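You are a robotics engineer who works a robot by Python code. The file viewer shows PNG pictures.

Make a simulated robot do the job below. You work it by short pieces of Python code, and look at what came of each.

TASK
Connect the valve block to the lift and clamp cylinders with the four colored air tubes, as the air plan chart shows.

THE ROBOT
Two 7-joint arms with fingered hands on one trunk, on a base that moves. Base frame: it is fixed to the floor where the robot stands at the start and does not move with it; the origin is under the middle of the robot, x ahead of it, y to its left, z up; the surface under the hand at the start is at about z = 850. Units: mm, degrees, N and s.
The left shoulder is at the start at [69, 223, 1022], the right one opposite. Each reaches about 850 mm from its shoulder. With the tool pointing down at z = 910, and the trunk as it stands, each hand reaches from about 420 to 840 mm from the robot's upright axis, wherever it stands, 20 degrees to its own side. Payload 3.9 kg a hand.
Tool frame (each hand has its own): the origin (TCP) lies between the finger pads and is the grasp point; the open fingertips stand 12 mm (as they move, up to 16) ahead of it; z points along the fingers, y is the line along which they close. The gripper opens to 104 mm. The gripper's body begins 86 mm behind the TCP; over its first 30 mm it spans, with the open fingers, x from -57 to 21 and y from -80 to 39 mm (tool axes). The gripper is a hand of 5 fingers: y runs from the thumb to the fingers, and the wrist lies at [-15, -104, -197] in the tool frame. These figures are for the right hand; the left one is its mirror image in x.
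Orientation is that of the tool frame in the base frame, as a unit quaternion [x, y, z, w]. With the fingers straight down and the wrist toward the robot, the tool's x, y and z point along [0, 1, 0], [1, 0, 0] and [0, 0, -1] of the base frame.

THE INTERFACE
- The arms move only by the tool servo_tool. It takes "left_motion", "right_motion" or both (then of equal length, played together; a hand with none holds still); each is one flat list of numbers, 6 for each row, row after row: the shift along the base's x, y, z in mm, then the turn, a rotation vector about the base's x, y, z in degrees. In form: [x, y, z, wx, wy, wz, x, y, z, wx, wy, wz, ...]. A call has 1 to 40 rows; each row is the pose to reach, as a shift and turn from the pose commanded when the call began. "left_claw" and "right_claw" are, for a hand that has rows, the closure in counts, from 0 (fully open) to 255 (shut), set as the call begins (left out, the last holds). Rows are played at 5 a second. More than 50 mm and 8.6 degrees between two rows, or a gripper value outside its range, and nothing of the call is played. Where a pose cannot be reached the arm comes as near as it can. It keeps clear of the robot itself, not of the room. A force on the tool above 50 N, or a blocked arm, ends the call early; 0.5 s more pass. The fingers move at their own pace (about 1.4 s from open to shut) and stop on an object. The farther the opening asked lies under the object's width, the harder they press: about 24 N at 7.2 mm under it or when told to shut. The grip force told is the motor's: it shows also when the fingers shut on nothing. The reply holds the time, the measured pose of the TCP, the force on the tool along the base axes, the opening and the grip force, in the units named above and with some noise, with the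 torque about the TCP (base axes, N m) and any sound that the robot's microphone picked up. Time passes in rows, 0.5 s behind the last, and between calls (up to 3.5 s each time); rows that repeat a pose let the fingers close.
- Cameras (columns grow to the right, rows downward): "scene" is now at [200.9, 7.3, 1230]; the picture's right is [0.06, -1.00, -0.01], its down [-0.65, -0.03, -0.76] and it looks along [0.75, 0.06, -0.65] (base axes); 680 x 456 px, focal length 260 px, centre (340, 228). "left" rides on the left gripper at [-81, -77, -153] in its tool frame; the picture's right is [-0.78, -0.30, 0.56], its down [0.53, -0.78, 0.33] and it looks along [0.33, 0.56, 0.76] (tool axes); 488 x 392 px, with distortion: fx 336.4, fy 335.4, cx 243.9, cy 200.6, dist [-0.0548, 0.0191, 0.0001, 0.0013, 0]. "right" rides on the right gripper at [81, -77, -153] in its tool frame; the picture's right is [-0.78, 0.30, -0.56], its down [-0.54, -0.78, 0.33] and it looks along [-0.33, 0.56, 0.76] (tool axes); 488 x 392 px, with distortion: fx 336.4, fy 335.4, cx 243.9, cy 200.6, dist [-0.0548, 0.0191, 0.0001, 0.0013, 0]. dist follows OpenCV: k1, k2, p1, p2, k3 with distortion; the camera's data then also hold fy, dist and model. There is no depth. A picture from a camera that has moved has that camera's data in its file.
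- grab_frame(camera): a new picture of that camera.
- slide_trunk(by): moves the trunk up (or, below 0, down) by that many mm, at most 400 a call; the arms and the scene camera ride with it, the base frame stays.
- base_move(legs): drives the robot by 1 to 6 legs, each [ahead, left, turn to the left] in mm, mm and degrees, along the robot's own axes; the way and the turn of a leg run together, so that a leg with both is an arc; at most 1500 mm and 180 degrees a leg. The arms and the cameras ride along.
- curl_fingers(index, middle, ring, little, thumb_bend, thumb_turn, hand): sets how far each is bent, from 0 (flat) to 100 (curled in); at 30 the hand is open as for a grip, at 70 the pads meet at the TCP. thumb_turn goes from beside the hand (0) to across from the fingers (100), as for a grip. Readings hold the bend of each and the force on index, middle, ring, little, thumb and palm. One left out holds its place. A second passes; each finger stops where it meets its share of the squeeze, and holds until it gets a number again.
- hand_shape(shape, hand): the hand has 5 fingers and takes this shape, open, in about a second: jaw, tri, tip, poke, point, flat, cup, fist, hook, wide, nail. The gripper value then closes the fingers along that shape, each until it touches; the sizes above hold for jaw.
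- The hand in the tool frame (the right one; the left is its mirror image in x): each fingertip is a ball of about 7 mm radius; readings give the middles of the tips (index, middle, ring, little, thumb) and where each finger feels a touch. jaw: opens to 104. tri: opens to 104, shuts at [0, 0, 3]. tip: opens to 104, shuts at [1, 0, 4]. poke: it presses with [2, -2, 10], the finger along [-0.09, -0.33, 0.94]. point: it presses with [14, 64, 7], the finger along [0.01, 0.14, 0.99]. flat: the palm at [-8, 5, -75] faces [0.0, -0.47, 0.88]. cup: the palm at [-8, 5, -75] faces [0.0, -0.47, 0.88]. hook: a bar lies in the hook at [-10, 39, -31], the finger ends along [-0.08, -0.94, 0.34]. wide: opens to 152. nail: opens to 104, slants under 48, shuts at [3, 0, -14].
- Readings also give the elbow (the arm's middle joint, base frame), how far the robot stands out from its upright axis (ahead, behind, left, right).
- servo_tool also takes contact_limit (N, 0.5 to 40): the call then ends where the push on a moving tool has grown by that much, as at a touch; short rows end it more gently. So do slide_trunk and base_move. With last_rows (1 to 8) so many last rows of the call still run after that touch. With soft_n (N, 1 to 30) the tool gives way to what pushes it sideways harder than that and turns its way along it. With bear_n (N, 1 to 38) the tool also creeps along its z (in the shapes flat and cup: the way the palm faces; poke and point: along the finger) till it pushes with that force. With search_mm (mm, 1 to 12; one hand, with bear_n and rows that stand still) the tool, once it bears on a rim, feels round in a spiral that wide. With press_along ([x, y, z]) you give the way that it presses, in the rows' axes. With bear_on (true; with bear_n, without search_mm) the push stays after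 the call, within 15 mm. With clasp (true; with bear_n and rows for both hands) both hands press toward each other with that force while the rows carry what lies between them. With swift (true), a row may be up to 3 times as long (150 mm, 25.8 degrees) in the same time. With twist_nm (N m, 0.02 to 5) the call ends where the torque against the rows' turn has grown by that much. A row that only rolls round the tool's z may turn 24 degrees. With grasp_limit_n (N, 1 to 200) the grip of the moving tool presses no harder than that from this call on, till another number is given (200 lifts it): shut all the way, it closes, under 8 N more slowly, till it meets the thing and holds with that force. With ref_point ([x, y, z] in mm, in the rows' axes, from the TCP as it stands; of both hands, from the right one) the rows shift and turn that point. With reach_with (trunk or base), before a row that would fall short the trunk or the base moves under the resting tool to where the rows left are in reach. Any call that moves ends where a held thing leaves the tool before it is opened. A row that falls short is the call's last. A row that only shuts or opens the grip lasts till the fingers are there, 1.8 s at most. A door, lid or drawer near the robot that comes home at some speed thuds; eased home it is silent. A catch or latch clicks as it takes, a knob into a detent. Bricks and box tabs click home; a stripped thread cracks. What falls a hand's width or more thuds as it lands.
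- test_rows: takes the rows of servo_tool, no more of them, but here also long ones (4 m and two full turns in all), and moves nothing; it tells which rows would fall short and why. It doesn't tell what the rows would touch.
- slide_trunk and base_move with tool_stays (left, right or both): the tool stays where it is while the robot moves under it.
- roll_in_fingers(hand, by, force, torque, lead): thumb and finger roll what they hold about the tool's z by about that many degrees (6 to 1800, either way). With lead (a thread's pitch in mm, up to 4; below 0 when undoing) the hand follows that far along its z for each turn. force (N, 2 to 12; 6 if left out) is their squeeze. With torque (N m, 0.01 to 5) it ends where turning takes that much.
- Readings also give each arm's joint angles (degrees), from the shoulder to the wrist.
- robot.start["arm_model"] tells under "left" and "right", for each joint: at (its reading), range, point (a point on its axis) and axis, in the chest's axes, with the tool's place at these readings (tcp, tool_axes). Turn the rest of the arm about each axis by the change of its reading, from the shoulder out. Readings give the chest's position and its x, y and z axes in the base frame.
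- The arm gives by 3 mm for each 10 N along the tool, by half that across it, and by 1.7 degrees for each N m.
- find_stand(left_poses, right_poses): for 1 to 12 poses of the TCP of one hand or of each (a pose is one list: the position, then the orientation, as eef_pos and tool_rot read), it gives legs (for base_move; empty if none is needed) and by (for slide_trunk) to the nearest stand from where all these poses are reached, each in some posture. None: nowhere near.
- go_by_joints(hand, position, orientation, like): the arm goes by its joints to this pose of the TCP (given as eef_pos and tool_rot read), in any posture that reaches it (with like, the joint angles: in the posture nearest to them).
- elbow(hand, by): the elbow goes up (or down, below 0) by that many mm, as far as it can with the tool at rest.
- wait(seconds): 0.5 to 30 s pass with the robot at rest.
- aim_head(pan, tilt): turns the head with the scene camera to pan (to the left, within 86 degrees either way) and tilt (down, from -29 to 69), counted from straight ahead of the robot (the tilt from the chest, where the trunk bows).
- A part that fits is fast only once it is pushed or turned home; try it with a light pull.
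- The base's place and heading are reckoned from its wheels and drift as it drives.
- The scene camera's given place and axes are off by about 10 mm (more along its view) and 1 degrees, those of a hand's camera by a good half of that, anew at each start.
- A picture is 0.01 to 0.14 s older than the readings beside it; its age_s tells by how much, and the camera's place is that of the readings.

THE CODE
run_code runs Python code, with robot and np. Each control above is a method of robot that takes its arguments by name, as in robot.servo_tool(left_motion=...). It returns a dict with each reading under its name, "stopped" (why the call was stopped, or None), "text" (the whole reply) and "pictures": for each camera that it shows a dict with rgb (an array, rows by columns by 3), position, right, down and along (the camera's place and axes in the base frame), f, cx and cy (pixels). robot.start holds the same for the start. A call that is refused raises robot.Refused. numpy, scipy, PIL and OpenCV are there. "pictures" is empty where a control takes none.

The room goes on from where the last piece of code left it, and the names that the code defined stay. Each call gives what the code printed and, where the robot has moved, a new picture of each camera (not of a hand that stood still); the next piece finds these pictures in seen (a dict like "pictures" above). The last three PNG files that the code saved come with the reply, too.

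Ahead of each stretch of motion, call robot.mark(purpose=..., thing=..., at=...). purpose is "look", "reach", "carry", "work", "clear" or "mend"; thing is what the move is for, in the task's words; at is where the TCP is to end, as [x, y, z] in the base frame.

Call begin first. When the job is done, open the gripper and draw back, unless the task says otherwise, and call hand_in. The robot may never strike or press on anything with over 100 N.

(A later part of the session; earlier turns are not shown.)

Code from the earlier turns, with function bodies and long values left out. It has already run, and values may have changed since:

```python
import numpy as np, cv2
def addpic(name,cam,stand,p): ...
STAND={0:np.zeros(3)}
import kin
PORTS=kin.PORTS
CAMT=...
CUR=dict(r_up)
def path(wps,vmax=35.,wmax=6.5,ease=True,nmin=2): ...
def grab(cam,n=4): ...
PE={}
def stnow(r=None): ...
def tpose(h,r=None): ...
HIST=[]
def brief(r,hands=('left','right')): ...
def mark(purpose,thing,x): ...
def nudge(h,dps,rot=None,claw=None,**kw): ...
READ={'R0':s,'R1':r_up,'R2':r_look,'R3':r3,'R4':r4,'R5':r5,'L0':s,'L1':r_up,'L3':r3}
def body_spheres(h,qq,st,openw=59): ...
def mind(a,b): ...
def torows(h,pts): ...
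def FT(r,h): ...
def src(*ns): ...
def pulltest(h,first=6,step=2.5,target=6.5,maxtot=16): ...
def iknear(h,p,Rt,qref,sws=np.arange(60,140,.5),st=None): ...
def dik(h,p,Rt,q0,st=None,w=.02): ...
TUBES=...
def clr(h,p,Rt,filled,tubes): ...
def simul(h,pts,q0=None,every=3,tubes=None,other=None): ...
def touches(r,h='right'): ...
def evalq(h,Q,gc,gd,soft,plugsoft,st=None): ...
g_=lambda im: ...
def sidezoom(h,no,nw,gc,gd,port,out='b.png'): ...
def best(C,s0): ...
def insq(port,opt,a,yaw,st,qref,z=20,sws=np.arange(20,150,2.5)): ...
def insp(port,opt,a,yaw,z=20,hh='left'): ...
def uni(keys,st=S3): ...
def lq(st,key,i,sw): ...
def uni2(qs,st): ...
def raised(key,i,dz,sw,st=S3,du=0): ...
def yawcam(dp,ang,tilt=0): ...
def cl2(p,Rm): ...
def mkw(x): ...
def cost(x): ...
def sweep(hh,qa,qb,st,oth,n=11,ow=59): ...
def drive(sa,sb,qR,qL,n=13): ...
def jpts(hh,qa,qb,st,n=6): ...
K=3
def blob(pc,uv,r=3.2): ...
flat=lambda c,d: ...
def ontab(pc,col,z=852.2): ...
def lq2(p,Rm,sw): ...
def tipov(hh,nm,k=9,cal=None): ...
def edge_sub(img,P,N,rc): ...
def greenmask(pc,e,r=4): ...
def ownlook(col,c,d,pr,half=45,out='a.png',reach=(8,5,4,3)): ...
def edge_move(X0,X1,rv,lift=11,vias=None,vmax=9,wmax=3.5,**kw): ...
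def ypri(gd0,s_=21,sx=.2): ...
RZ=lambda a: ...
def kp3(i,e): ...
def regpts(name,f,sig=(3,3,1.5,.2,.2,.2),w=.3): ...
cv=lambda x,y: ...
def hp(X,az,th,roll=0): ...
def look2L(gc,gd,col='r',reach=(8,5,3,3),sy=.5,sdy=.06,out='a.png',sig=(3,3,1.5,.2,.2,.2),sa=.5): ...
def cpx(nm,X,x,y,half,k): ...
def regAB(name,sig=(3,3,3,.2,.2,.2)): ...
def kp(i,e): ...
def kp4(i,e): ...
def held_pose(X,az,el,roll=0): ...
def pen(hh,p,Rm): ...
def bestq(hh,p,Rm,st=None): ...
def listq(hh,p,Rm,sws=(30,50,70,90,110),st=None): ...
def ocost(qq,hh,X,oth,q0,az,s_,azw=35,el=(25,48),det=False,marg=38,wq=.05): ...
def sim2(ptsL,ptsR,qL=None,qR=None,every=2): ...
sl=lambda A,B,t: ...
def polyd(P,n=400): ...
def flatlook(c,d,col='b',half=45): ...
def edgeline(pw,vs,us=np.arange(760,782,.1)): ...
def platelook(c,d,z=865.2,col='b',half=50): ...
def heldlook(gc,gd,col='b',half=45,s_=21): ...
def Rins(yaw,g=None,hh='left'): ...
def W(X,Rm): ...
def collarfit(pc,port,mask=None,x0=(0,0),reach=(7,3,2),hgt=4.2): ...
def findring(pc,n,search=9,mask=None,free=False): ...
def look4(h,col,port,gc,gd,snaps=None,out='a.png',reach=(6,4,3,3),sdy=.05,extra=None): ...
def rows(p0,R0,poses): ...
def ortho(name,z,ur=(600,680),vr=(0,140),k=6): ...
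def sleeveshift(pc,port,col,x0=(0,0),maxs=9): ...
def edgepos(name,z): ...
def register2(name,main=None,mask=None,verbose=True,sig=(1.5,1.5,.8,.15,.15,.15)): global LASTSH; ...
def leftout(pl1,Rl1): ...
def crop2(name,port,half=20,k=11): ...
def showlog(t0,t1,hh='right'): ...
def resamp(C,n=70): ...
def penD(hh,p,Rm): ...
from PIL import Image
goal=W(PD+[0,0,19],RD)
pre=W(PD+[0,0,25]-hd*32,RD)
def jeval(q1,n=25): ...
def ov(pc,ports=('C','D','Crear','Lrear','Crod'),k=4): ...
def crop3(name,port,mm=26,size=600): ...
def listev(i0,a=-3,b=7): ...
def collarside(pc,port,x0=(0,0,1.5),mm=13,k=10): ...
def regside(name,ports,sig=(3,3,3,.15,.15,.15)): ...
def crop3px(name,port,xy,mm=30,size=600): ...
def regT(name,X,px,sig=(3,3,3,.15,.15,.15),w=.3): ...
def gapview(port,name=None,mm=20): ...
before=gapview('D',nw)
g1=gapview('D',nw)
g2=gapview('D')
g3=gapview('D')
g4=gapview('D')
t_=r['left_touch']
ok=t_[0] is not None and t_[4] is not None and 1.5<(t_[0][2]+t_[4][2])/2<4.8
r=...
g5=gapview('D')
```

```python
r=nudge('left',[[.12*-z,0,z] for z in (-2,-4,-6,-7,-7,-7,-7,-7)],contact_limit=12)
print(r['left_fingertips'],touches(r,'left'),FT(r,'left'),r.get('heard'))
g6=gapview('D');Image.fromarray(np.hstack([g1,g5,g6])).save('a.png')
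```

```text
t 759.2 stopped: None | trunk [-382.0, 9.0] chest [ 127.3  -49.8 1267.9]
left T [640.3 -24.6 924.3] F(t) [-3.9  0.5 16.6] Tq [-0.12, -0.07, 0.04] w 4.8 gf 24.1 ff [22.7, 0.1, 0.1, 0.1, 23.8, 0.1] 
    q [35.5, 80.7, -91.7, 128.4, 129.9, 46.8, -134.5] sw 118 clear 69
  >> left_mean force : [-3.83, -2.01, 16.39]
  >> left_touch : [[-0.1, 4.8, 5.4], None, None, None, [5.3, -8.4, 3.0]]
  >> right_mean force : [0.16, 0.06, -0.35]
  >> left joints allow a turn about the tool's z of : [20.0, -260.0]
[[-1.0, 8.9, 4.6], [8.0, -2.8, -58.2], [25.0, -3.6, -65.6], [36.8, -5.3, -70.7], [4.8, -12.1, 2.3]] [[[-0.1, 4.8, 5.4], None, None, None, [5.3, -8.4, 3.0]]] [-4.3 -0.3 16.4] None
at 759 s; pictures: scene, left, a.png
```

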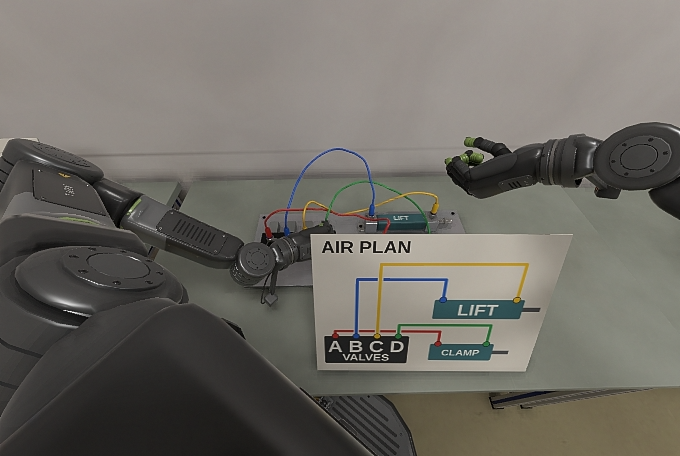

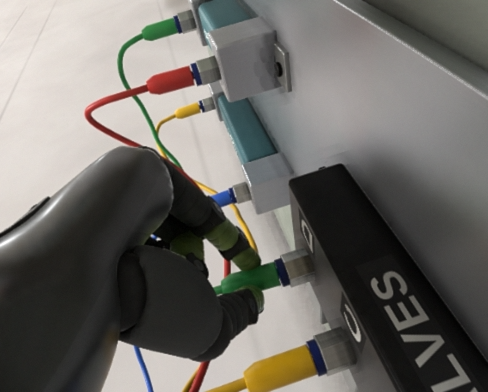

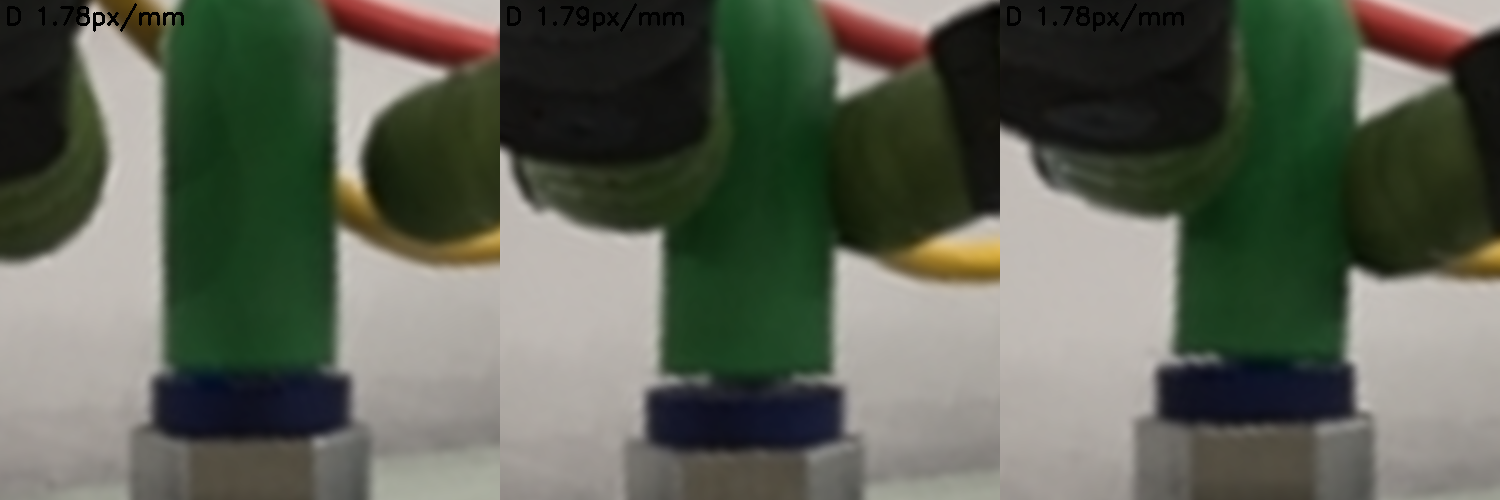

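```python
r=nudge('left',[[0,0,z] for z in (-1,-1.5,-1.5,-1.5,-1.5,3,8)],contact_limit=10);print(FT(r,'left'),r.get('heard'))
mark('clear','green tube plug at valve port D',pre[0])
r=nudge('left',[[-.5,0,2],[-1,0,4],[-5,.5,6],[-12,1.5,7],[-16,2,7],[-16,2,7]],claw=178);print(FT(r,'left'),r.get('heard'))
g7=gapview('D');Image.fromarray(np.hstack([g1,g4,g7])).save('a.png')
```

```text
t 761.0 stopped: None | trunk [-382.0, 9.0] chest [ 128.8  -50.4 1268.4]
left T [640.  -24.1 926.2] F(t) [-4.2 -3.   3.9] Tq [-0.05, -0.03, -0.01] w 4.9 gf 24.0 ff [23.8, 0.0, 0.0, 0.0, 21.8, 0.0] 
    q [35.7, 81.2, -91.5, 129.2, 131.3, 46.4, -135.4] sw 118 clear 68
  >> left_touch : [[-1.3, 4.9, 4.8], None, None, None, [4.0, -8.5, 3.9]]
  >> left joints allow a turn about the tool's z of : [20.0, -260.0]
[-4.2 -3.   3.9] None
t 762.7 stopped: None | trunk [-382.0, 9.0] chest [ 130.1  -48.5 1267.6]
left T [627.2 -19.7 931.5] F(t) [-0.4  0.5  0.2] Tq [0.0, -0.01, -0.02] w 33.9 gf 0.1 ff [0.1, 0.1, 0.0, 0.0, 0.0, 0.0] 
    q [34.8, 82.3, -92.0, 132.0, 131.1, 48.3, -136.5] sw 119 clear 70
  >> left joints allow a turn about the tool's z of : [20.0, -260.0]
[-0.4  0.5  0.2] None
at 763 s; pictures: scene, left, a.png
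```

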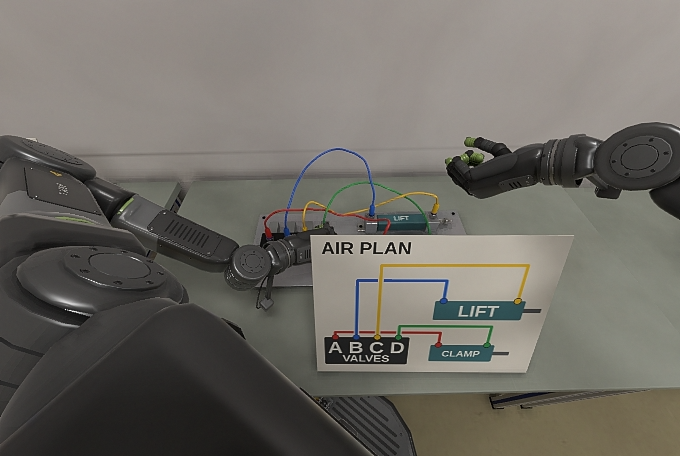

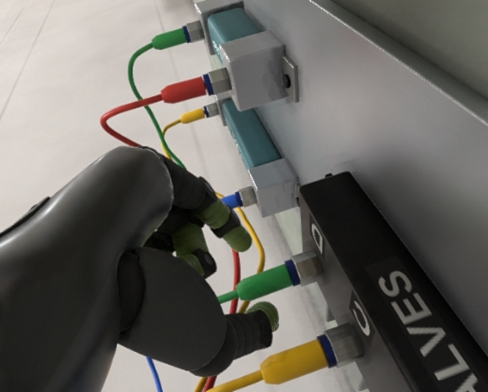

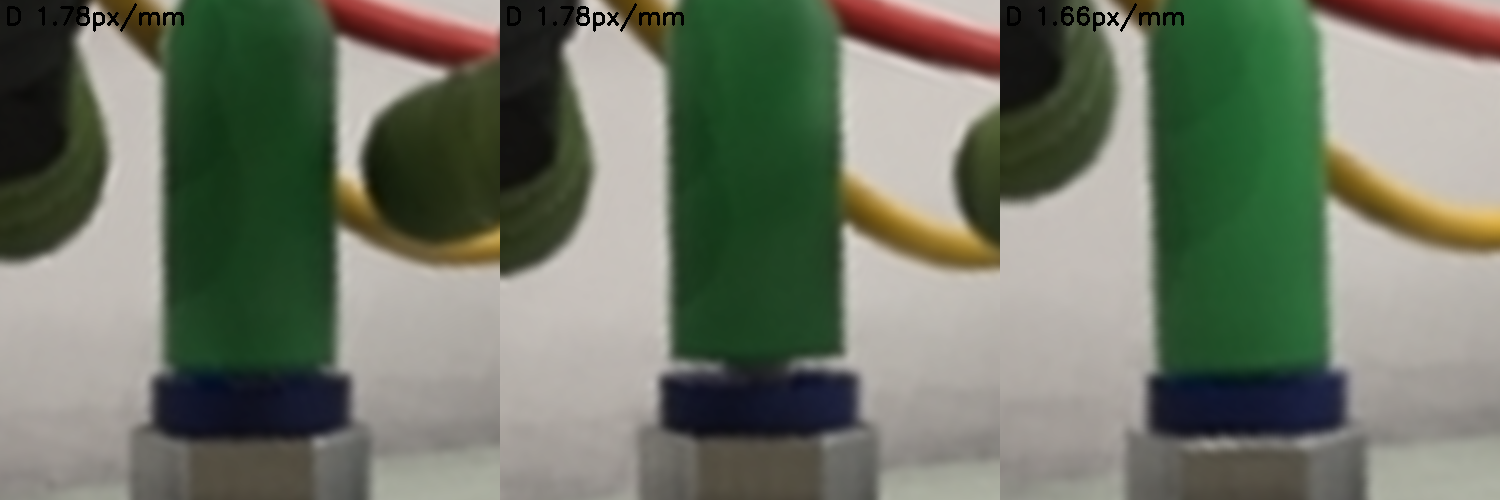

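```python
pL,RL=tpose('left');stn=stnow()
wps=[(pL,RL),(np.array([606,-12,932.]),RL),(np.array([602,35,930.]),RL),(np.array([608,78,927.]),RL)]
pts=path(wps,22,5);np.set_printoptions(precision=0);out=simul('left',pts,every=2);np.set_printoptions(precision=1)
lim=np.minimum(out[:,3:10]-kin.LO,kin.HI-out[:,3:10]).min()
if lim>2 and out[2:,11:15].min()>12:
    mark('clear','valve block (passing ports B and A)',wps[-1][0])
    r=robot.servo_tool(left_motion=torows('left',pts+[pts[-1]]));brief(r,['left'])
    addpic('wS2','left',K,grab('left',16));READ['wS2']=CUR;PE['wS2']=PE['wS'].copy()
    ims=[crop3('wS2',p_,30) for p_ in ('A','B','C','D','Crear','Lrod')]
    Image.fromarray(np.vstack([np.hstack(ims[:3]),np.hstack(ims[3:])])).save('a.png')
```

```text
x y z | q1..q7 | sw arm big low soft other
[[ 619.  -18.  932.   34.   82.  -92.  133.  131.   49. -137.  119.   68.   56.   24.   28.  220.]
 [ 603.    6.  931.   31.   86.  -95.  135.  124.   51. -132.  128.   91.   61.   34.   39.  245.]
 [ 602.   42.  930.   29.   91.  -97.  133.  115.   50. -123.  139.  127.   90.   37.   41.  278.]
 [ 607.   72.  927.   28.   95.  -98.  131.  107.   50. -115.  147.  134.  109.   32.   37.  306.]
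 [ 608.   78.  927.   28.   96.  -99.  130.  106.   49. -113.  148.  134.  114.   33.   37.  311.]]
rows 8 min [ 68.  51.  24.  28. 220.] limit margin [94. 51. 48.  9. 33. 64. 35.]
t 765.6 stopped: None | trunk [-382.0, 9.0] chest [ 129.8  -48.1 1267.6]
left T [608.8  76.6 926.6] F(t) [ 0.5 -0.2  0.3] Tq [-0.01, 0.0, -0.03] w 33.9 gf 0.1 ff [0.0, 0.1, 0.0, 0.0, 0.0, 0.1] 
    q [26.1, 95.7, -97.4, 130.5, 105.3, 50.0, -113.1] sw 149 clear 133
  >> left joints allow a turn about the tool's z of : [30.0, -250.0]
at 766 s; pictures: scene, left, a.png
```

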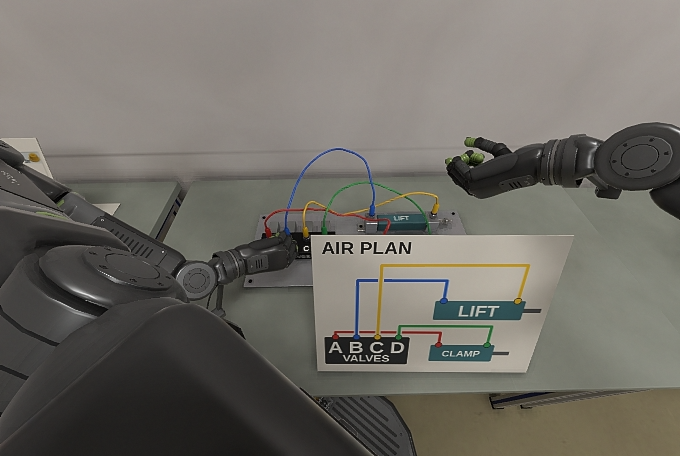

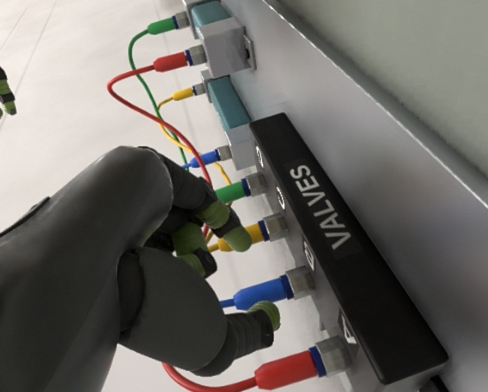

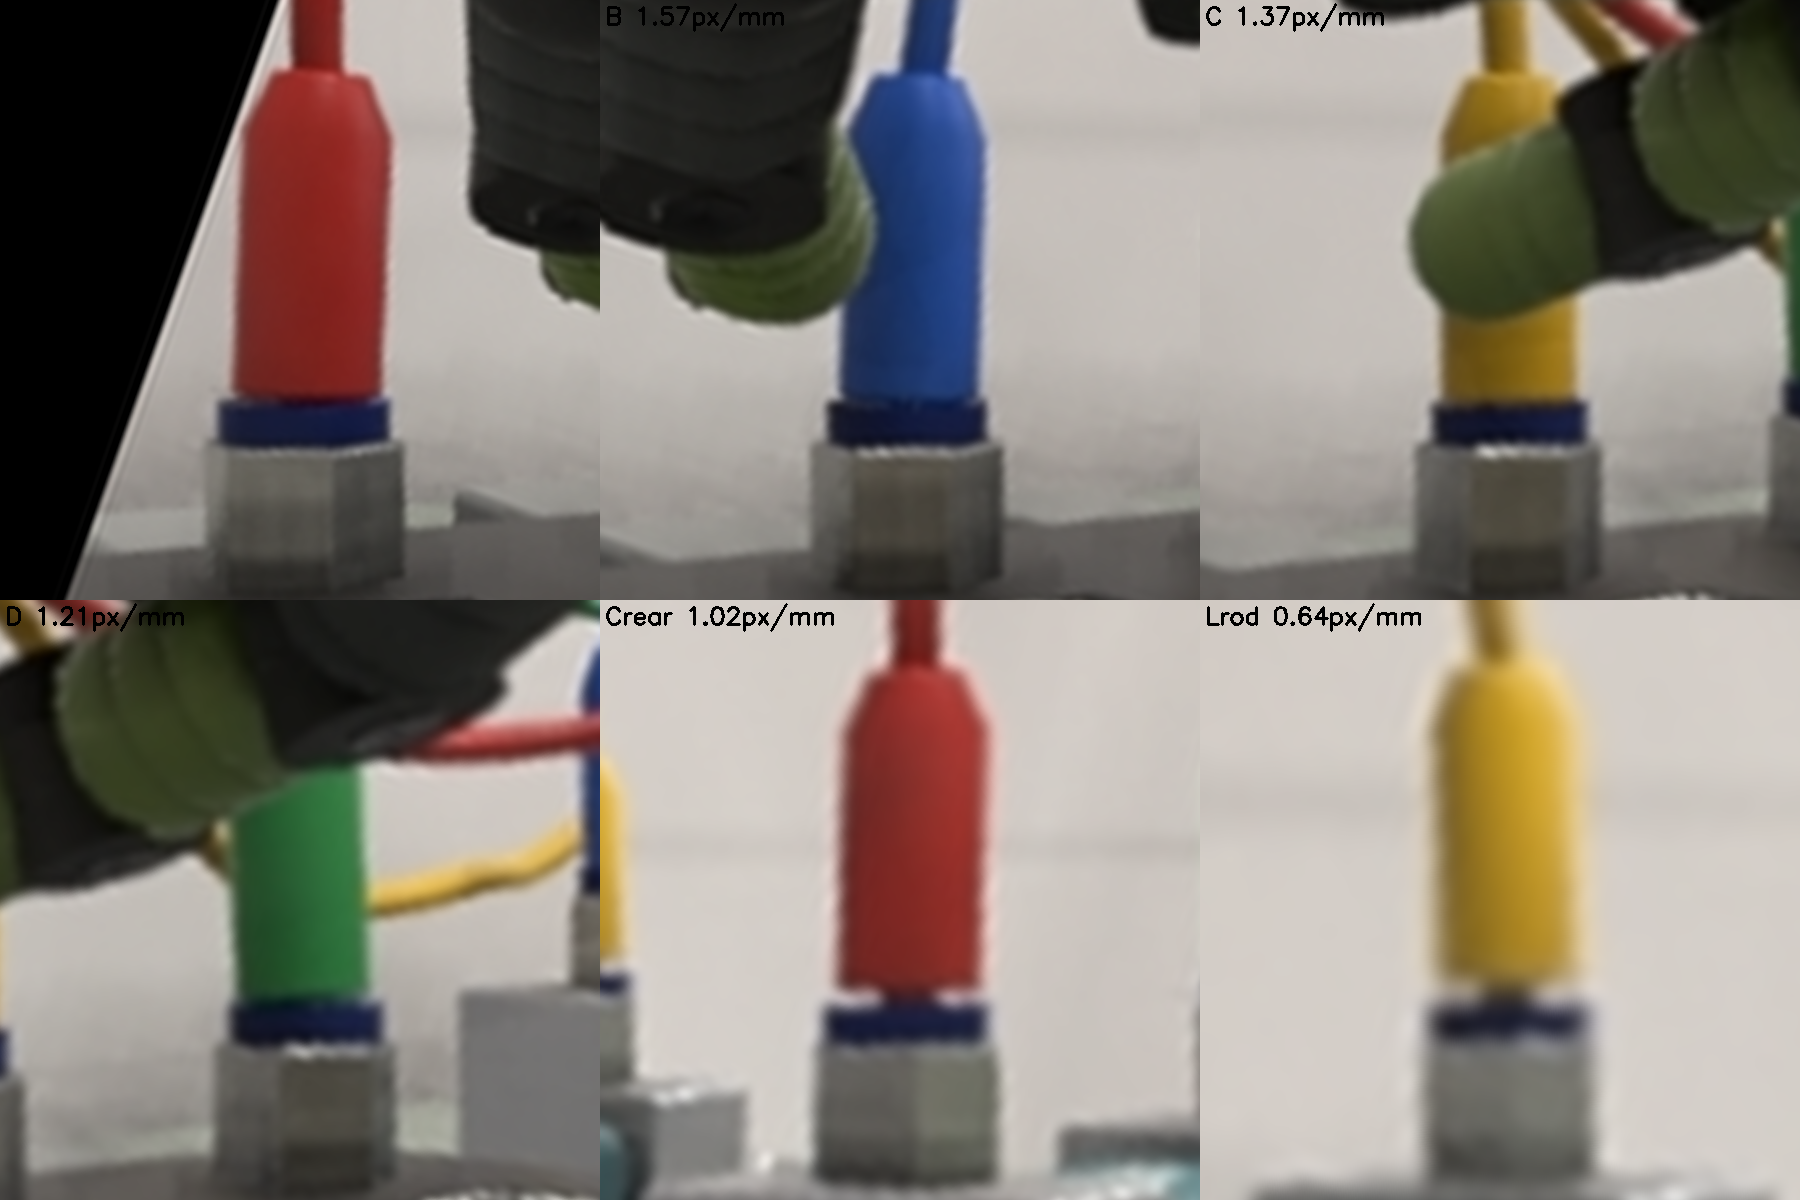

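```python
stn=stnow()
print('right shoulder',kin.fk('right',CUR['right_joint angles'],stn)[0],'left',kin.fk('left',CUR['left_joint angles'],stn)[0])
def trimmed(col,port,rad=62):
    T_=TUBES[col];return T_[np.linalg.norm(T_-np.array(PORTS[port]),axis=1)>rad]
def penP(hh,port,col,p,Rm):
    oth=[n for n in PORTS if n!=port]
    return [*clr(hh,p,Rm,oth,[])[:2]]+[clr(hh,p,Rm,[],[trimmed(c,port) if c==col else TUBES[c]])[2] for c in 'rygb']
def searchP(hh,port,col,aa=(20,30,40,50),yaws=range(0,360,15),need=(12,3,0)):
    res=[]
    for opt in 'ab':
        for a_ in aa:
            for yaw in yaws:
                p_,Rm=insp(port,opt,a_,yaw,z=21,hh=hh);pe=penP(hh,port,col,p_,Rm)
                if pe[0]<need[0] or pe[1]<need[1] or min(pe[2:])<need[2]: continue
                b_=bestq(hh,p_,Rm,stn)
                if b_ is None or b_[2]<8: continue
                res.append((opt,a_,yaw,np.round(pe).astype(int).tolist(),round(b_[1]),round(b_[2]),b_[3].round().astype(int).tolist()))
    return res
import time;t0=time.time()
for hh in ('right','left'):
    for port,col in (('Lrod','y'),('Crear','r')):
        print('==',hh,port)
        for x in searchP(hh,port,col,aa=(25,40)): print(x)
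print(time.time()-t0)
```

```text
right shoulder [  29.9 -251.  1268.2] left [ 291.1  110.6 1267.5]
== right Lrod
== right Crear
== left Lrod
== left Crear
('a', 25, 300, [36, 23, 12, 36, 42, 34], 20, 36, [0, 0, 23, 112, 70, -95, -143])
('a', 25, 315, [24, 37, 12, 75, 68, 77], 21, 24, [27, 69, -67, 120, 131, 4, -151])
('a', 40, 285, [56, 5, 3, 1, 31, 24], 20, 56, [10, 23, 3, 103, 82, -95, -129])
('a', 40, 300, [44, 41, 2, 47, 50, 59], 24, 44, [4, 14, 10, 113, 70, -91, -121])
('a', 40, 315, [36, 41, 2, 85, 69, 90], 23, 31, [-3, 16, 6, 121, 61, -75, -108])
('b', 25, 255, [38, 20, 9, 48, 24, 57], 23, 38, [-11, 0, 18, 117, 57, -58, 20])
('b', 40, 255, [18, 30, 8, 62, 30, 60], 20, 18, [-11, 31, -6, 124, 34, -47, 60])
2.27902889251709
at 766 s; pictures: none, as the robot has not moved
```

```python
print(STAND)
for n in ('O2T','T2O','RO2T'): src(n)
for hh in ('right','left'):
    print('==',hh,'Lrod')
    for x in searchP(hh,'Lrod','y',aa=(10,20,30,45,60,70),yaws=range(0,360,10),need=(8,2,-12)): print(x)
print('== right Crear')
for x in searchP('right','Crear','r',aa=(10,20,30,45,60,70),yaws=range(0,360,10),need=(8,2,-12)): print(x)
for i in (107,154,59):
    r=HIST[i];print(i,r['right_joint angles'],r['chest position'],r.get('base'),[ (k,v) for k,v in r.items() if 'base' in k])
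```

```text
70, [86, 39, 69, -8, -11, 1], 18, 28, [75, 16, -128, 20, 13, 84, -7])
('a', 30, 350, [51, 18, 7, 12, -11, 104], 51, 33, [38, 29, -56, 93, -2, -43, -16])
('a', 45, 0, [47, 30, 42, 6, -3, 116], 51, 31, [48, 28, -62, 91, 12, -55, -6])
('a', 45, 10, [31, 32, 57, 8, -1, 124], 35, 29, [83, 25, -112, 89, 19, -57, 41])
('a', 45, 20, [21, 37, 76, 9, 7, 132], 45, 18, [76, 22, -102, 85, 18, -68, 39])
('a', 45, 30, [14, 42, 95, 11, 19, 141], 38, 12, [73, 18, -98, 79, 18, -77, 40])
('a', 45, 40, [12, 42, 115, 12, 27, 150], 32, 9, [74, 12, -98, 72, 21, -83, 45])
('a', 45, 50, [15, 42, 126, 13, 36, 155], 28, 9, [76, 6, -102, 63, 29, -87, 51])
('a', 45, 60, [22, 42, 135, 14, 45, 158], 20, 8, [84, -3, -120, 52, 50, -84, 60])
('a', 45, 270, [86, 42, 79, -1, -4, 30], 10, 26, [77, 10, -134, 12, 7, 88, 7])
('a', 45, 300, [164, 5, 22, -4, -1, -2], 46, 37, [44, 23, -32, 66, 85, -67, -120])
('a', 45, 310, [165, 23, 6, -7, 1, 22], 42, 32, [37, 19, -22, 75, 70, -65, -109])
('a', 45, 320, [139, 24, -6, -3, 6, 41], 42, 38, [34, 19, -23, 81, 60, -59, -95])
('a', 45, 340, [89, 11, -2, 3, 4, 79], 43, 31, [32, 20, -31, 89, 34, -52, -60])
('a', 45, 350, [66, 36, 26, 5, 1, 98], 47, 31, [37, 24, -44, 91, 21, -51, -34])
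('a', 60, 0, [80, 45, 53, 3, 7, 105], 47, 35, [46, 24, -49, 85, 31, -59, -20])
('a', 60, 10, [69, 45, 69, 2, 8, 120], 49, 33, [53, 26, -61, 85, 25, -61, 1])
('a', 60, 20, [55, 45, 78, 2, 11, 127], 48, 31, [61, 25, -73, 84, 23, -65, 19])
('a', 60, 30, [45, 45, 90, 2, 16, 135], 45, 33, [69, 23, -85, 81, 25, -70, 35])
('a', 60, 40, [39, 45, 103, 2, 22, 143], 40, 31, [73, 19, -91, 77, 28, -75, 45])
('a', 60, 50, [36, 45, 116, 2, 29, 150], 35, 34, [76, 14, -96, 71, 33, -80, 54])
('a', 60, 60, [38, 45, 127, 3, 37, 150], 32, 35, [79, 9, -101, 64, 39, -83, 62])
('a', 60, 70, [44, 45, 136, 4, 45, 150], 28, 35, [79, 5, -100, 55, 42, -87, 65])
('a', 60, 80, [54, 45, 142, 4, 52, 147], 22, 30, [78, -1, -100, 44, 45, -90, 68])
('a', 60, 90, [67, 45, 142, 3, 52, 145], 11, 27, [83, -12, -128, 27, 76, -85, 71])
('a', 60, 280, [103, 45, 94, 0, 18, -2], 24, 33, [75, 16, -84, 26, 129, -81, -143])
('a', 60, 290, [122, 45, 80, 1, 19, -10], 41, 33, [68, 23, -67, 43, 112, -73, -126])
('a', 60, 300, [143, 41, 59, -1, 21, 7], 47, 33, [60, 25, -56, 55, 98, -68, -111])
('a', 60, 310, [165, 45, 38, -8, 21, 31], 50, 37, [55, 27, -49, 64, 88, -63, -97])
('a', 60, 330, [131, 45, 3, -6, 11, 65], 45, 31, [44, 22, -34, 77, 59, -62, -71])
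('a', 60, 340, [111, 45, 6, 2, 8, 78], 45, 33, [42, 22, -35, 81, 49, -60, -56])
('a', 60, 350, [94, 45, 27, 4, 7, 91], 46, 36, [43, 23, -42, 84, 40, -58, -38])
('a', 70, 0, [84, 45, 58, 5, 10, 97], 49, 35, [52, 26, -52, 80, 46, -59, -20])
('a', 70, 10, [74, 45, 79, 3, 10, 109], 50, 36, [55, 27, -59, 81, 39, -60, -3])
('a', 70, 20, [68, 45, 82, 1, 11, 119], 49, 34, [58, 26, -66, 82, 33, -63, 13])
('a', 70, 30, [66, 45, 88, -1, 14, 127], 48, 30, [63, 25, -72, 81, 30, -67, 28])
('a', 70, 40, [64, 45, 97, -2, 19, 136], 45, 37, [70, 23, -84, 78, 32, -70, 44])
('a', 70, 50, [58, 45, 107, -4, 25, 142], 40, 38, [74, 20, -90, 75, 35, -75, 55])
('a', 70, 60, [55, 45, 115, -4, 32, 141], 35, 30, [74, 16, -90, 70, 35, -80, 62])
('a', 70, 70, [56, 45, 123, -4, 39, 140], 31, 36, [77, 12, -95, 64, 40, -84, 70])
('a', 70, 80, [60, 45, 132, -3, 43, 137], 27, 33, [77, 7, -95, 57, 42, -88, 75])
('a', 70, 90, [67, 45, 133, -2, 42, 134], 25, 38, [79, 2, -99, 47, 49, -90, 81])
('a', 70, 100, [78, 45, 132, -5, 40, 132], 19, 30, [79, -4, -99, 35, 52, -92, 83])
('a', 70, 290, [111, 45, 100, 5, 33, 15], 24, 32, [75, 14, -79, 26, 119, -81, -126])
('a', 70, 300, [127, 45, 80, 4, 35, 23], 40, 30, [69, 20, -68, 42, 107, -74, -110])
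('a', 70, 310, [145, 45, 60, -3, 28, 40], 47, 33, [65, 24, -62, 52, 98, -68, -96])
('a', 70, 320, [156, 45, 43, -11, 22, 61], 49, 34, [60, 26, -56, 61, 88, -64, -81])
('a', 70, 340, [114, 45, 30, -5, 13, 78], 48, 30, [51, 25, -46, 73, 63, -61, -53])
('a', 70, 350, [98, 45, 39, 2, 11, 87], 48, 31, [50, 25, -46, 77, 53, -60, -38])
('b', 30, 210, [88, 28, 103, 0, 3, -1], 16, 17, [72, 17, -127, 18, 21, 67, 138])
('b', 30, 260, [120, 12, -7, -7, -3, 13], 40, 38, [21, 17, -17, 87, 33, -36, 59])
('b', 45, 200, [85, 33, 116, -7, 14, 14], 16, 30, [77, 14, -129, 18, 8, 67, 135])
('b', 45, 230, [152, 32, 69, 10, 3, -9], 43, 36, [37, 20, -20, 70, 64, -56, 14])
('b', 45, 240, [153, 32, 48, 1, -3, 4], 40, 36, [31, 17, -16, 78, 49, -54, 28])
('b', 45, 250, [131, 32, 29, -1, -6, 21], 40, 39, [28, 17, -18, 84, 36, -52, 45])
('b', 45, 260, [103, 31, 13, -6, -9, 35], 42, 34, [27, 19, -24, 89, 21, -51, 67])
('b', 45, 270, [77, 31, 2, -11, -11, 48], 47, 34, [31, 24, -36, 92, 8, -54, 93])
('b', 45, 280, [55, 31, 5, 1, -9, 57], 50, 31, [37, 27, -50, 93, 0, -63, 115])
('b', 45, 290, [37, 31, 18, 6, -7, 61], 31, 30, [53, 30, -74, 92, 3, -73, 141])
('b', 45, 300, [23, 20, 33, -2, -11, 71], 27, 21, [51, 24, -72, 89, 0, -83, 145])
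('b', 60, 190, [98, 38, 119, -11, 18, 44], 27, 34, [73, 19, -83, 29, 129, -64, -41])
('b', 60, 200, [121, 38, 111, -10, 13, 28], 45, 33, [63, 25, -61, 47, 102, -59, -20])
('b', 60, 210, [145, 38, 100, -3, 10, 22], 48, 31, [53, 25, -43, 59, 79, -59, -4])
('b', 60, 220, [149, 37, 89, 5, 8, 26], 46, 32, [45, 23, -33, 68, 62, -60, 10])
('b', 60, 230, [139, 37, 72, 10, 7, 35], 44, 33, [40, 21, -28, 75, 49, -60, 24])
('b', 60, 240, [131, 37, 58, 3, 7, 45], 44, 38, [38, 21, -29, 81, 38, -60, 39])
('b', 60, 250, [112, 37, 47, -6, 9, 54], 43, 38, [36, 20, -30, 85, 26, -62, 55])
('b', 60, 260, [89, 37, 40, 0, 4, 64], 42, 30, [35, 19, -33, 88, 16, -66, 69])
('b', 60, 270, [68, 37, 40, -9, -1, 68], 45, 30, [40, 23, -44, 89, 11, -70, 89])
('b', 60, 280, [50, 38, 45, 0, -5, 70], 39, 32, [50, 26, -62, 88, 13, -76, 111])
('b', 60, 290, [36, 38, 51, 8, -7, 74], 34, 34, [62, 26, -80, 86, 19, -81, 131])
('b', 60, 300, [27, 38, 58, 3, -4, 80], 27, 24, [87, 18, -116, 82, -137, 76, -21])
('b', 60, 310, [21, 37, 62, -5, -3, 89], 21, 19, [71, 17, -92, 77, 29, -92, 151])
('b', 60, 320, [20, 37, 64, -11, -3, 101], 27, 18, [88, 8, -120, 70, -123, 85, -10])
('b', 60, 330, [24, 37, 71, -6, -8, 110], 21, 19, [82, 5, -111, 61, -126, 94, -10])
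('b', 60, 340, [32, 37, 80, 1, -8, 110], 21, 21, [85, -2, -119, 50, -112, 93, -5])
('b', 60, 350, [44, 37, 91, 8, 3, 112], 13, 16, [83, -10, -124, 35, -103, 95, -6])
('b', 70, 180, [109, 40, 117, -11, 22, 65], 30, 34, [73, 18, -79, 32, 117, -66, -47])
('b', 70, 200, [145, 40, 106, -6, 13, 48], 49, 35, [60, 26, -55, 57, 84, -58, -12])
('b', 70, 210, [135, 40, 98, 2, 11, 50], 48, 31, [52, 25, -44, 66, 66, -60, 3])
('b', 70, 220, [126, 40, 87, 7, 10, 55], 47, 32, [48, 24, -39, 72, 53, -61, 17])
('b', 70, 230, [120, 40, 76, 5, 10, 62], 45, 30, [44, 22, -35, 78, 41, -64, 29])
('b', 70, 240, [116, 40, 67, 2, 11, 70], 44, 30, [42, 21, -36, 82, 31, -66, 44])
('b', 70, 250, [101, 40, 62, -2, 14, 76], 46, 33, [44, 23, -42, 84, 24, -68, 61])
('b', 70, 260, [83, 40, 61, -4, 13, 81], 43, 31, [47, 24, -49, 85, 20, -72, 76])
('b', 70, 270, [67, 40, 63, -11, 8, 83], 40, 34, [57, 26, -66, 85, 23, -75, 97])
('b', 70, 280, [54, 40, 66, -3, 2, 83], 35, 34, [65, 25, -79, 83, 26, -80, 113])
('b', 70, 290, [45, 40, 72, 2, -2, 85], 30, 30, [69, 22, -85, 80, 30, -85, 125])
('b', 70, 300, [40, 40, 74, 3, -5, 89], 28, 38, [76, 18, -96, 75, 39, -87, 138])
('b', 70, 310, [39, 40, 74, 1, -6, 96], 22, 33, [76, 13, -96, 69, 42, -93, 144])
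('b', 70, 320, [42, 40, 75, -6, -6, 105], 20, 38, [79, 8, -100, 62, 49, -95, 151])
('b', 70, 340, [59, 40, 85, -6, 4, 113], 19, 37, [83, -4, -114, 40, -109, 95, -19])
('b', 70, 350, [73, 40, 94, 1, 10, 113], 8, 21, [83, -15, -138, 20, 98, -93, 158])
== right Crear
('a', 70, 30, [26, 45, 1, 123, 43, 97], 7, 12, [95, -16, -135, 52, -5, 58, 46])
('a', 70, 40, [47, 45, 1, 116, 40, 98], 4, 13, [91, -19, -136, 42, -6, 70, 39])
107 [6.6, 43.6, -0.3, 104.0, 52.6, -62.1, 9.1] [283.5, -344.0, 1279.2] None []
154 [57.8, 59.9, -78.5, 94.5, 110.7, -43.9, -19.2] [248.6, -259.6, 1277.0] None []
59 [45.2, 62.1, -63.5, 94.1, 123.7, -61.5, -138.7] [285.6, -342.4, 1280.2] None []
at 766 s; pictures: none, as the robot has not moved
```

```python
print('== right Lrod');
for x in searchP('right','Lrod','y',aa=(20,30,45,60,70),yaws=range(0,360,10),need=(8,2,-12)): print(x)
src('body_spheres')
for c in 'rygb': print(c,TUBES[c][::max(1,len(TUBES[c])//14)].round().astype(int).tolist())
print(CUR['left_joint angles'],CUR['right_joint angles'])
```

```text
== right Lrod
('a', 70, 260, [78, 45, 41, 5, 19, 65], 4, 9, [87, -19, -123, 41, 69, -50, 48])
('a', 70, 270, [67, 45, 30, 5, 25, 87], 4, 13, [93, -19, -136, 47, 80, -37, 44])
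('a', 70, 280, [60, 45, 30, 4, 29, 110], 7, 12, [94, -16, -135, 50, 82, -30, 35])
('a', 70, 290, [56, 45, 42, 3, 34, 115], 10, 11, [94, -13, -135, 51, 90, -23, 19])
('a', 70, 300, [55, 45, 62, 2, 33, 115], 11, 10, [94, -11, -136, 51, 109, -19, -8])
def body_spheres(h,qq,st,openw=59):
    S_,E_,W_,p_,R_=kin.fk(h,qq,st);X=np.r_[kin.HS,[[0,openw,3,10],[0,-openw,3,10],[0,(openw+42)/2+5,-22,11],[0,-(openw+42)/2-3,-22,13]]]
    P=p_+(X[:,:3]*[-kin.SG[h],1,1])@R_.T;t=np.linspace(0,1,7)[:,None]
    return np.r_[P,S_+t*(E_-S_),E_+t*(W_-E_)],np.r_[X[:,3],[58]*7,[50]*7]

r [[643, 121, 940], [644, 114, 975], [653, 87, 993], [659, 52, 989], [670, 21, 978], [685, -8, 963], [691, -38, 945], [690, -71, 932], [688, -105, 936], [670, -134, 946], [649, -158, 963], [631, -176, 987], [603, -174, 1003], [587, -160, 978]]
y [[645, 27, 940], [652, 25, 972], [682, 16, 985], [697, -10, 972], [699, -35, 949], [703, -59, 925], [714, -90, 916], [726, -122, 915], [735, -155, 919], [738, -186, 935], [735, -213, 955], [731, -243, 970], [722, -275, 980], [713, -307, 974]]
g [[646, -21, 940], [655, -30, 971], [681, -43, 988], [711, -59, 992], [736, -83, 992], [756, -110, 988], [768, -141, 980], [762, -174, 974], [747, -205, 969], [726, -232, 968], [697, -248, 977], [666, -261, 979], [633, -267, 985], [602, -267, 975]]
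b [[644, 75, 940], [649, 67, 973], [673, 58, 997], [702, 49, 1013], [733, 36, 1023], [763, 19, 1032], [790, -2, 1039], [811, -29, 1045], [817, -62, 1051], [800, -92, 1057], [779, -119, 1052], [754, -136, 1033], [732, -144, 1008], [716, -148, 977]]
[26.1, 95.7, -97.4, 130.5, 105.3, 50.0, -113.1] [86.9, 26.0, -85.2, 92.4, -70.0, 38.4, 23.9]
at 766 s; pictures: none, as the robot has not moved
```

```python
np.set_printoptions(precision=0)
PC=np.array(PORTS['Crear']);PL=np.array(PORTS['Lrod']);pL,RL=tpose('left')
def full(hh,qq,port,col):
    sp=body_spheres(hh,qq,stn,16);S_,E_,W_,p_,R_=kin.fk(hh,qq,stn);P,r_=sp;arm=slice(len(P)-14,None)
    TT=np.concatenate(list(TUBES.values()))
    return [(kin.dbig(P[arm])-r_[arm]).min(),(np.linalg.norm(P[arm][:,None]-TT[None],axis=-1).min(1)-r_[arm]-3).min(),*penP(hh,port,col,p_,R_)]
def simP(pts,port,col,q0=None,every=2,other=None):
    qq=np.array(CUR['left_joint angles'] if q0 is None else q0,float);ob=body_spheres('right',CUR['right_joint angles'] if other is None else other,stn,25);out=[]
    for p_,R_ in pts:
        qq=dik('left',p_,R_,qq,stn);S_,E_,W_,_,_=kin.fk('left',qq,stn)
        out.append([*p_,*qq,kin.swivel('left',S_,E_,W_,stn),*full('left',qq,port,col),mind(body_spheres('left',qq,stn,20),ob)])
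    out=np.array(out)
    if every: print('x y z | q | sw | armbig armtube big low r y g b other');print(np.r_[out[::every],out[-1:]])
    print('rows',len(pts),'min',out[:,11:].min(0),'margin',np.minimum(out[:,3:10]-kin.LO,kin.HI-out[:,3:10]).min(0),'end q',out[-1,3:11]);return out
for a_,yaw in ((25,300),(25,305),(30,300),(30,305),(35,305),(35,310),(30,295)):
    _,RC=insp('Crear','a',a_,yaw);hd=RC[:,2]*[1,1,0];hd/=np.linalg.norm(hd);goalC=W(PC+[0,0,22],RC);preC=W(PC+[0,0,25]-30*hd,RC)
    wps=[(pL,RL),(np.array([590,30,935.]),sl(RL,RC,.35)),(np.array([575,-60,942.]),sl(RL,RC,.85)),preC,goalC]
    print(a_,yaw,'cam',goalC[0]+RC@CAMT['left'][0],end=' ');out=simP(path(wps,30,5),'Crear','r',every=0)
```

```text
25 300 cam [567.  30. 932.] rows 15 min [ 84.  29.  23.  26.  15.  40.  46.  36. 166.] margin [92. 51. 50. 14. 60. 67. 60.] end q [ 55.  72. -95. 112.   6.  17. -24. 106.]
25 305 cam [550.  28. 932.] rows 14 min [ 69.  44.  19.  32.  15.  48.  53.  36. 165.] margin [92. 51. 50. 14. 60. 67. 60.] end q [ 55.  72. -97. 116.  29.  11. -46. 107.]
30 300 cam [567.  30. 947.] rows 15 min [ 78.  37.  24.  32.  12.  47.  47.  36. 161.] margin [92. 50. 50. 14. 60. 67. 60.] end q [ 60.  71. -97. 113. -11.  15.  -2. 105.]
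30 305 cam [550.  28. 947.] rows 14 min [ 63.  50.  20.  32.  12.  48.  52.  36. 160.] margin [93. 51. 43. 14. 60. 67. 60.] end q [  65.   71. -104.  116.   16.    9.  -27.  108.]
35 305 cam [551.  27. 962.] rows 14 min [ 58.  57.  21.  32.   8.  48.  52.  36. 153.] margin [93. 50. 35. 14. 60. 68. 59.] end q [  74.   70. -112.  117.   -5.    7.   -0.  109.]
35 310 cam [535.  23. 962.] rows 13 min [ 43.  68.  13.  32.   8.  49.  54.  36. 151.] margin [93. 50. 39. 13. 60. 68. 59.] end q [  69.   71. -108.  119.   54.    1.  -58.  107.]
30 295 cam [584.  32. 947.] rows 16 min [ 92.  27.  28.  29.  12.  33.  40.  34. 162.] margin [92. 50. 50. 14. 60. 67. 60.] end q [ 53.  71. -88. 110. -24.  23.   8. 102.]
at 766 s; pictures: none, as the robot has not moved
```

```python
_,RC=insp('Crear','a',28,298);hdC=RC[:,2]*[1,1,0];hdC/=np.linalg.norm(hdC);goalC=W(PC+[0,0,22],RC);preC=W(PC+[0,0,24]-30*hdC,RC)
wps=[(pL,RL),(np.array([592,30,935.]),sl(RL,RC,.4)),(np.array([577,-60,942.]),sl(RL,RC,.9)),preC]
ptsC=path(wps,30,5);out=simP(ptsC+[goalC],'Crear','r',every=1);qC=out[-1,3:10]
qRout=dik('right',np.array([545,-494,1225.]),tpose('right')[1],CUR['right_joint angles'],stn);print('qRout',qRout)
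for opt,a_,yaw in (('a',45,350),('a',45,0),('a',45,10),('a',50,10),('a',60,0),('a',60,20),('a',45,300),('a',60,300),('a',30,350),('a',35,0),('a',35,10)):
    p_,Rm=insp('Lrod',opt,a_,yaw,z=22);print(opt,a_,yaw,'cam',p_+Rm@CAMT['left'][0],'pen',np.round(penP('left','Lrod','y',p_,Rm)))
    for sw in (60,80,100,120):
        qq,_=iknear('left',p_,Rm,qC,sws=np.array([sw,sw+.1]),st=stn);S_,E_,W_,_,_=kin.fk('left',qq,stn);print('     sw',sw,qq,'arm',np.round(full('left',qq,'Lrod','y')[:2]),'E',E_,'W',W_)
```

```text
x y z | q | sw | armbig armtube big low r y g b other
[[ 607.   73.  927.   26.   96.  -97.  130.  103.   48. -112.  148.  165.  160.  111.   32.   42.   50.   83.   36.  330.]
 [ 604.   66.  929.   27.   96.  -96.  129.   99.   45. -109.  147.  167.  157.  107.   32.   47.   51.   83.   36.  327.]
 [ 600.   57.  931.   27.   97.  -95.  129.   93.   41. -106.  146.  169.  151.  101.   33.   51.   52.   80.   37.  322.]
 [ 597.   47.  933.   27.   97.  -94.  128.   88.   37. -101.  144.  170.  144.   95.   36.   53.   53.   76.   40.  316.]
 [ 593.   36.  934.   28.   97.  -92.  127.   81.   34.  -96.  142.  168.  135.   89.   41.   55.   48.   73.   44.  308.]
 [ 590.   24.  936.   28.   97.  -90.  126.   73.   31.  -90.  139.  166.  125.   84.   41.   59.   45.   70.   46.  299.]
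 [ 588.   11.  937.   28.   96.  -88.  125.   64.   28.  -82.  136.  163.  114.   79.   41.   64.   44.   65.   47.  290.]
 [ 585.   -2.  939.   28.   95.  -85.  124.   54.   26.  -73.  133.  158.  101.   74.   43.   66.   46.   58.   47.  281.]
 [ 582.  -17.  940.   27.   93.  -81.  122.   42.   24.  -61.  129.  151.   87.   69.   42.   64.   45.   52.   51.  269.]
 [ 580.  -33.  941.   28.   91.  -79.  121.   28.   23.  -48.  125.  144.   72.   66.   40.   60.   42.   49.   58.  257.]
 [ 578.  -51.  942.   31.   89.  -78.  119.   14.   23.  -34.  120.  135.   57.   59.   42.   51.   44.   47.   55.  243.]
 [ 576.  -75.  942.   36.   85.  -80.  118.    2.   22.  -23.  115.  120.   43.   42.   38.   45.   50.   42.   54.  224.]
 [ 574. -102.  942.   42.   81.  -83.  117.   -6.   21.  -14.  110.  103.   37.   27.   43.   39.   54.   46.   51.  203.]
 [ 573. -122.  943.   46.   78.  -85.  116.  -11.   20.   -9.  107.   93.   35.   25.   41.   38.   51.   51.   47.  190.]
 [ 573. -131.  943.   48.   76.  -87.  115.  -13.   19.   -6.  106.   88.   35.   26.   40.   38.   50.   50.   45.  183.]
 [ 587. -158.  941.   52.   71.  -89.  112.  -15.   19.   -2.  103.   88.   29.   37.   30.   13.   40.   44.   36.  164.]
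 [ 587. -158.  941.   52.   71.  -89.  112.  -15.   19.   -2.  103.   88.   29.   37.   30.   13.   40.   44.   36.  164.]]
rows 16 min [ 88.  29.  25.  30.  13.  40.  42.  36. 164.] margin [92. 50. 50. 14. 61. 67. 60.] end q [ 52.  71. -89. 112. -15.  19.  -2. 103.]
qRout [ 86.  46. -71.  80. -50.  67.  -3.]
a 45 350 cam [ 562. -213.  990.] pen [66. 36. 26.  5.  2. 98.]
     sw 60 [ 47.  31. -59.  91.  22. -47. -20.] arm [39. 35.] E [ 557.  106. 1075.] W [ 603. -193. 1089.]
     sw 80 [ 62.  35. -82.  91.  22. -41.  -1.] arm [55. 35.] E [ 593.  106. 1138.] W [ 603. -193. 1089.]
     sw 100 [  78.   34. -106.   91.   18.  -36.   21.] arm [62. 35.] E [ 613.   87. 1205.] W [ 603. -193. 1089.]
     sw 120 [  93.   28. -128.   91.   11.  -33.   47.] arm [62. 35.] E [ 614.   51. 1269.] W [ 603. -193. 1089.]
a 45 0 cam [ 546. -241.  990.] pen [ 46.  31.  43.   7.  -2. 116.]
     sw 60 [ 48.  28. -62.  91.  12. -55.  -6.] arm [31. 35.] E [ 556.   88. 1075.] W [ 583. -214. 1089.]
     sw 80 [ 63.  32. -84.  91.  15. -52.  12.] arm [44. 44.] E [ 592.   85. 1138.] W [ 583. -214. 1089.]
     sw 100 [  79.   31. -107.   91.   17.  -48.   30.] arm [44. 44.] E [ 610.   65. 1205.] W [ 583. -214. 1089.]
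     sw 120 [  93.   24. -128.   91.   16.  -43.   50.] arm [44. 44.] E [ 609.   29. 1269.] W [ 583. -214. 1089.]
a 45 10 cam [ 536. -271.  990.] pen [ 31.  33.  58.   8.  -1. 124.]
     sw 60 [ 50.  24. -65.  89.   6. -64.   5.] arm [24. 40.] E [ 554.   65. 1077.] W [ 567. -238. 1089.]
     sw 80 [ 64.  28. -86.  89.  12. -62.  21.] arm [29. 48.] E [ 589.   61. 1139.] W [ 567. -238. 1089.]
     sw 100 [  79.   26. -107.   89.   18.  -58.   37.] arm [29. 58.] E [ 605.   40. 1205.] W [ 567. -238. 1089.]
     sw 120 [  92.   20. -127.   89.   22.  -53.   53.] arm [29. 60.] E [ 602.    5. 1267.] W [ 567. -238. 1089.]
a 50 10 cam [ 541. -270. 1004.] pen [ 41.  37.  61.   6.   5. 123.]
     sw 60 [ 51.  25. -63.  88.  12. -63.   4.] arm [28. 45.] E [ 558.   67. 1082.] W [ 580. -235. 1100.]
     sw 80 [ 65.  29. -84.  88.  18. -59.  19.] arm [39. 54.] E [ 592.   64. 1144.] W [ 580. -235. 1100.]
     sw 100 [  80.   27. -106.   88.   24.  -54.   35.] arm [39. 63.] E [ 608.   45. 1211.] W [ 580. -235. 1100.]
     sw 120 [  93.   21. -127.   88.   27.  -48.   52.] arm [39. 63.] E [ 604.   12. 1273.] W [ 580. -235. 1100.]
a 60 0 cam [ 565. -241. 1031.] pen [ 80.  46.  53.   3.   7. 106.]
     sw 60 [ 52.  28. -59.  86.  34. -55. -13.] arm [44. 59.] E [ 568.   83. 1093.] W [ 626. -214. 1117.]
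     sw 80 [ 66.  33. -81.  86.  39. -47.   2.] arm [67. 68.] E [ 598.   86. 1155.] W [ 626. -214. 1117.]
     sw 100 [  82.   32. -105.   86.   42.  -38.   18.] arm [82. 68.] E [ 613.   71. 1220.] W [ 626. -214. 1117.]
     sw 120 [  95.   26. -126.   86.   40.  -29.   37.] arm [83. 68.] E [ 611.   41. 1282.] W [ 626. -214. 1117.]
a 60 20 cam [ 548. -296. 1031.] pen [ 55.  46.  78.   3.  11. 127.]
     sw 60 [ 54.  23. -63.  84.  19. -68.  12.] arm [19. 58.] E [ 563.   51. 1094.] W [ 596. -249. 1117.]
     sw 80 [ 68.  27. -84.  84.  28. -62.  26.] arm [47. 70.] E [ 594.   52. 1155.] W [ 596. -249. 1117.]
     sw 100 [  82.   26. -105.   84.   35.  -55.   40.] arm [53. 81.] E [ 607.   36. 1220.] W [ 596. -249. 1117.]
     sw 120 [  95.   20. -126.   84.   40.  -47.   54.] arm [53. 82.] E [ 602.    6. 1281.] W [ 596. -249. 1117.]
a 45 300 cam [ 696. -136.  990.] pen [164.   6.  23.  -5.  -1.  -2.]
     sw 60 [ 52.  31. -52.  66. -78.  56.  59.] arm [60.  6.] E [ 573.  100. 1100.] W [ 738. -154. 1089.]
     sw 80 [ 64.  36. -76.  66. -58.  45.  54.] arm [80.  6.] E [ 597.  107. 1148.] W [ 738. -154. 1089.]
     sw 100 [  77.   36. -100.   66.  -33.   37.   42.] arm [96.  6.] E [ 612.   98. 1199.] W [ 738. -154. 1089.]
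     sw 120 [  88.   32. -124.   66.   -1.   34.   23.] arm [109.   6.] E [ 617.   74. 1247.] W [ 738. -154. 1089.]
a 60 300 cam [ 705. -153. 1031.] pen [143.  42.  60.  -1.  21.   8.]
     sw 60 [ 60.  25. -56.  55. -81.  68.  69.] arm [33. 34.] E [ 582.   54. 1127.] W [ 760. -192. 1117.]
     sw 80 [ 70.  29. -78.  55. -62.  59.  65.] arm [60. 38.] E [ 600.   61. 1168.] W [ 760. -192. 1117.]
     sw 100 [  80.   29. -101.   55.  -41.   52.   58.] arm [81. 44.] E [ 609.   55. 1210.] W [ 760. -192. 1117.]
     sw 120 [  89.   26. -123.   55.  -16.   47.   47.] arm [97. 44.] E [ 610.   36. 1250.] W [ 760. -192. 1117.]
a 30 350 cam [ 555. -212.  945.] pen [ 51.  19.   8.  12. -11. 104.]
     sw 60 [ 42.  30. -61.  93.  -3. -44. -11.] arm [35.  6.] E [ 542.  115. 1056.] W [ 569. -187. 1051.]
     sw 80 [ 58.  35. -84.  93.  -5. -45.  11.] arm [39.  6.] E [ 583.  108. 1118.] W [ 569. -187. 1051.]
     sw 100 [  74.   33. -108.   93.   -7.  -46.   32.] arm [42.  6.] E [ 607.   83. 1184.] W [ 569. -187. 1051.]
     sw 120 [  88.   26. -129.   93.   -8.  -48.   52.] arm [40.  6.] E [ 611.   41. 1246.] W [ 569. -187. 1051.]
a 35 0 cam [ 540. -241.  961.] pen [ 35.  26.  33.  12. -16. 117.]
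     sw 60 [ 46.  27. -64.  92.  -2. -55.  -2.] arm [26. 22.] E [ 547.   89. 1063.] W [ 559. -214. 1065.]
     sw 80 [ 61.  31. -86.  92.   1. -55.  16.] arm [31. 28.] E [ 585.   82. 1125.] W [ 559. -214. 1065.]
     sw 100 [  76.   29. -108.   92.    4.  -55.   34.] arm [30. 32.] E [ 606.   58. 1191.] W [ 559. -214. 1065.]
     sw 120 [  90.   22. -129.   92.    6.  -53.   52.] arm [27. 32.] E [ 606.   18. 1254.] W [ 559. -214. 1065.]
a 35 10 cam [ 529. -272.  961.] pen [ 21.  22.  55.  14.  -9. 125.]
     sw 60 [ 48.  23. -67.  89.  -7. -65.   6.] arm [19. 33.] E [ 545.   61. 1066.] W [ 543. -242. 1065.]
     sw 80 [ 62.  26. -88.  89.   0. -66.  22.] arm [19. 37.] E [ 582.   52. 1126.] W [ 543. -242. 1065.]
     sw 100 [  77.   24. -109.   89.    8.  -65.   38.] arm [17. 46.] E [ 599.   28. 1191.] W [ 543. -242. 1065.]
     sw 120 [  90.   17. -128.   89.   14.  -62.   54.] arm [13. 56.] E [ 596.   -9. 1252.] W [ 543. -242. 1065.]
at 766 s; pictures: none, as the robot has not moved
```

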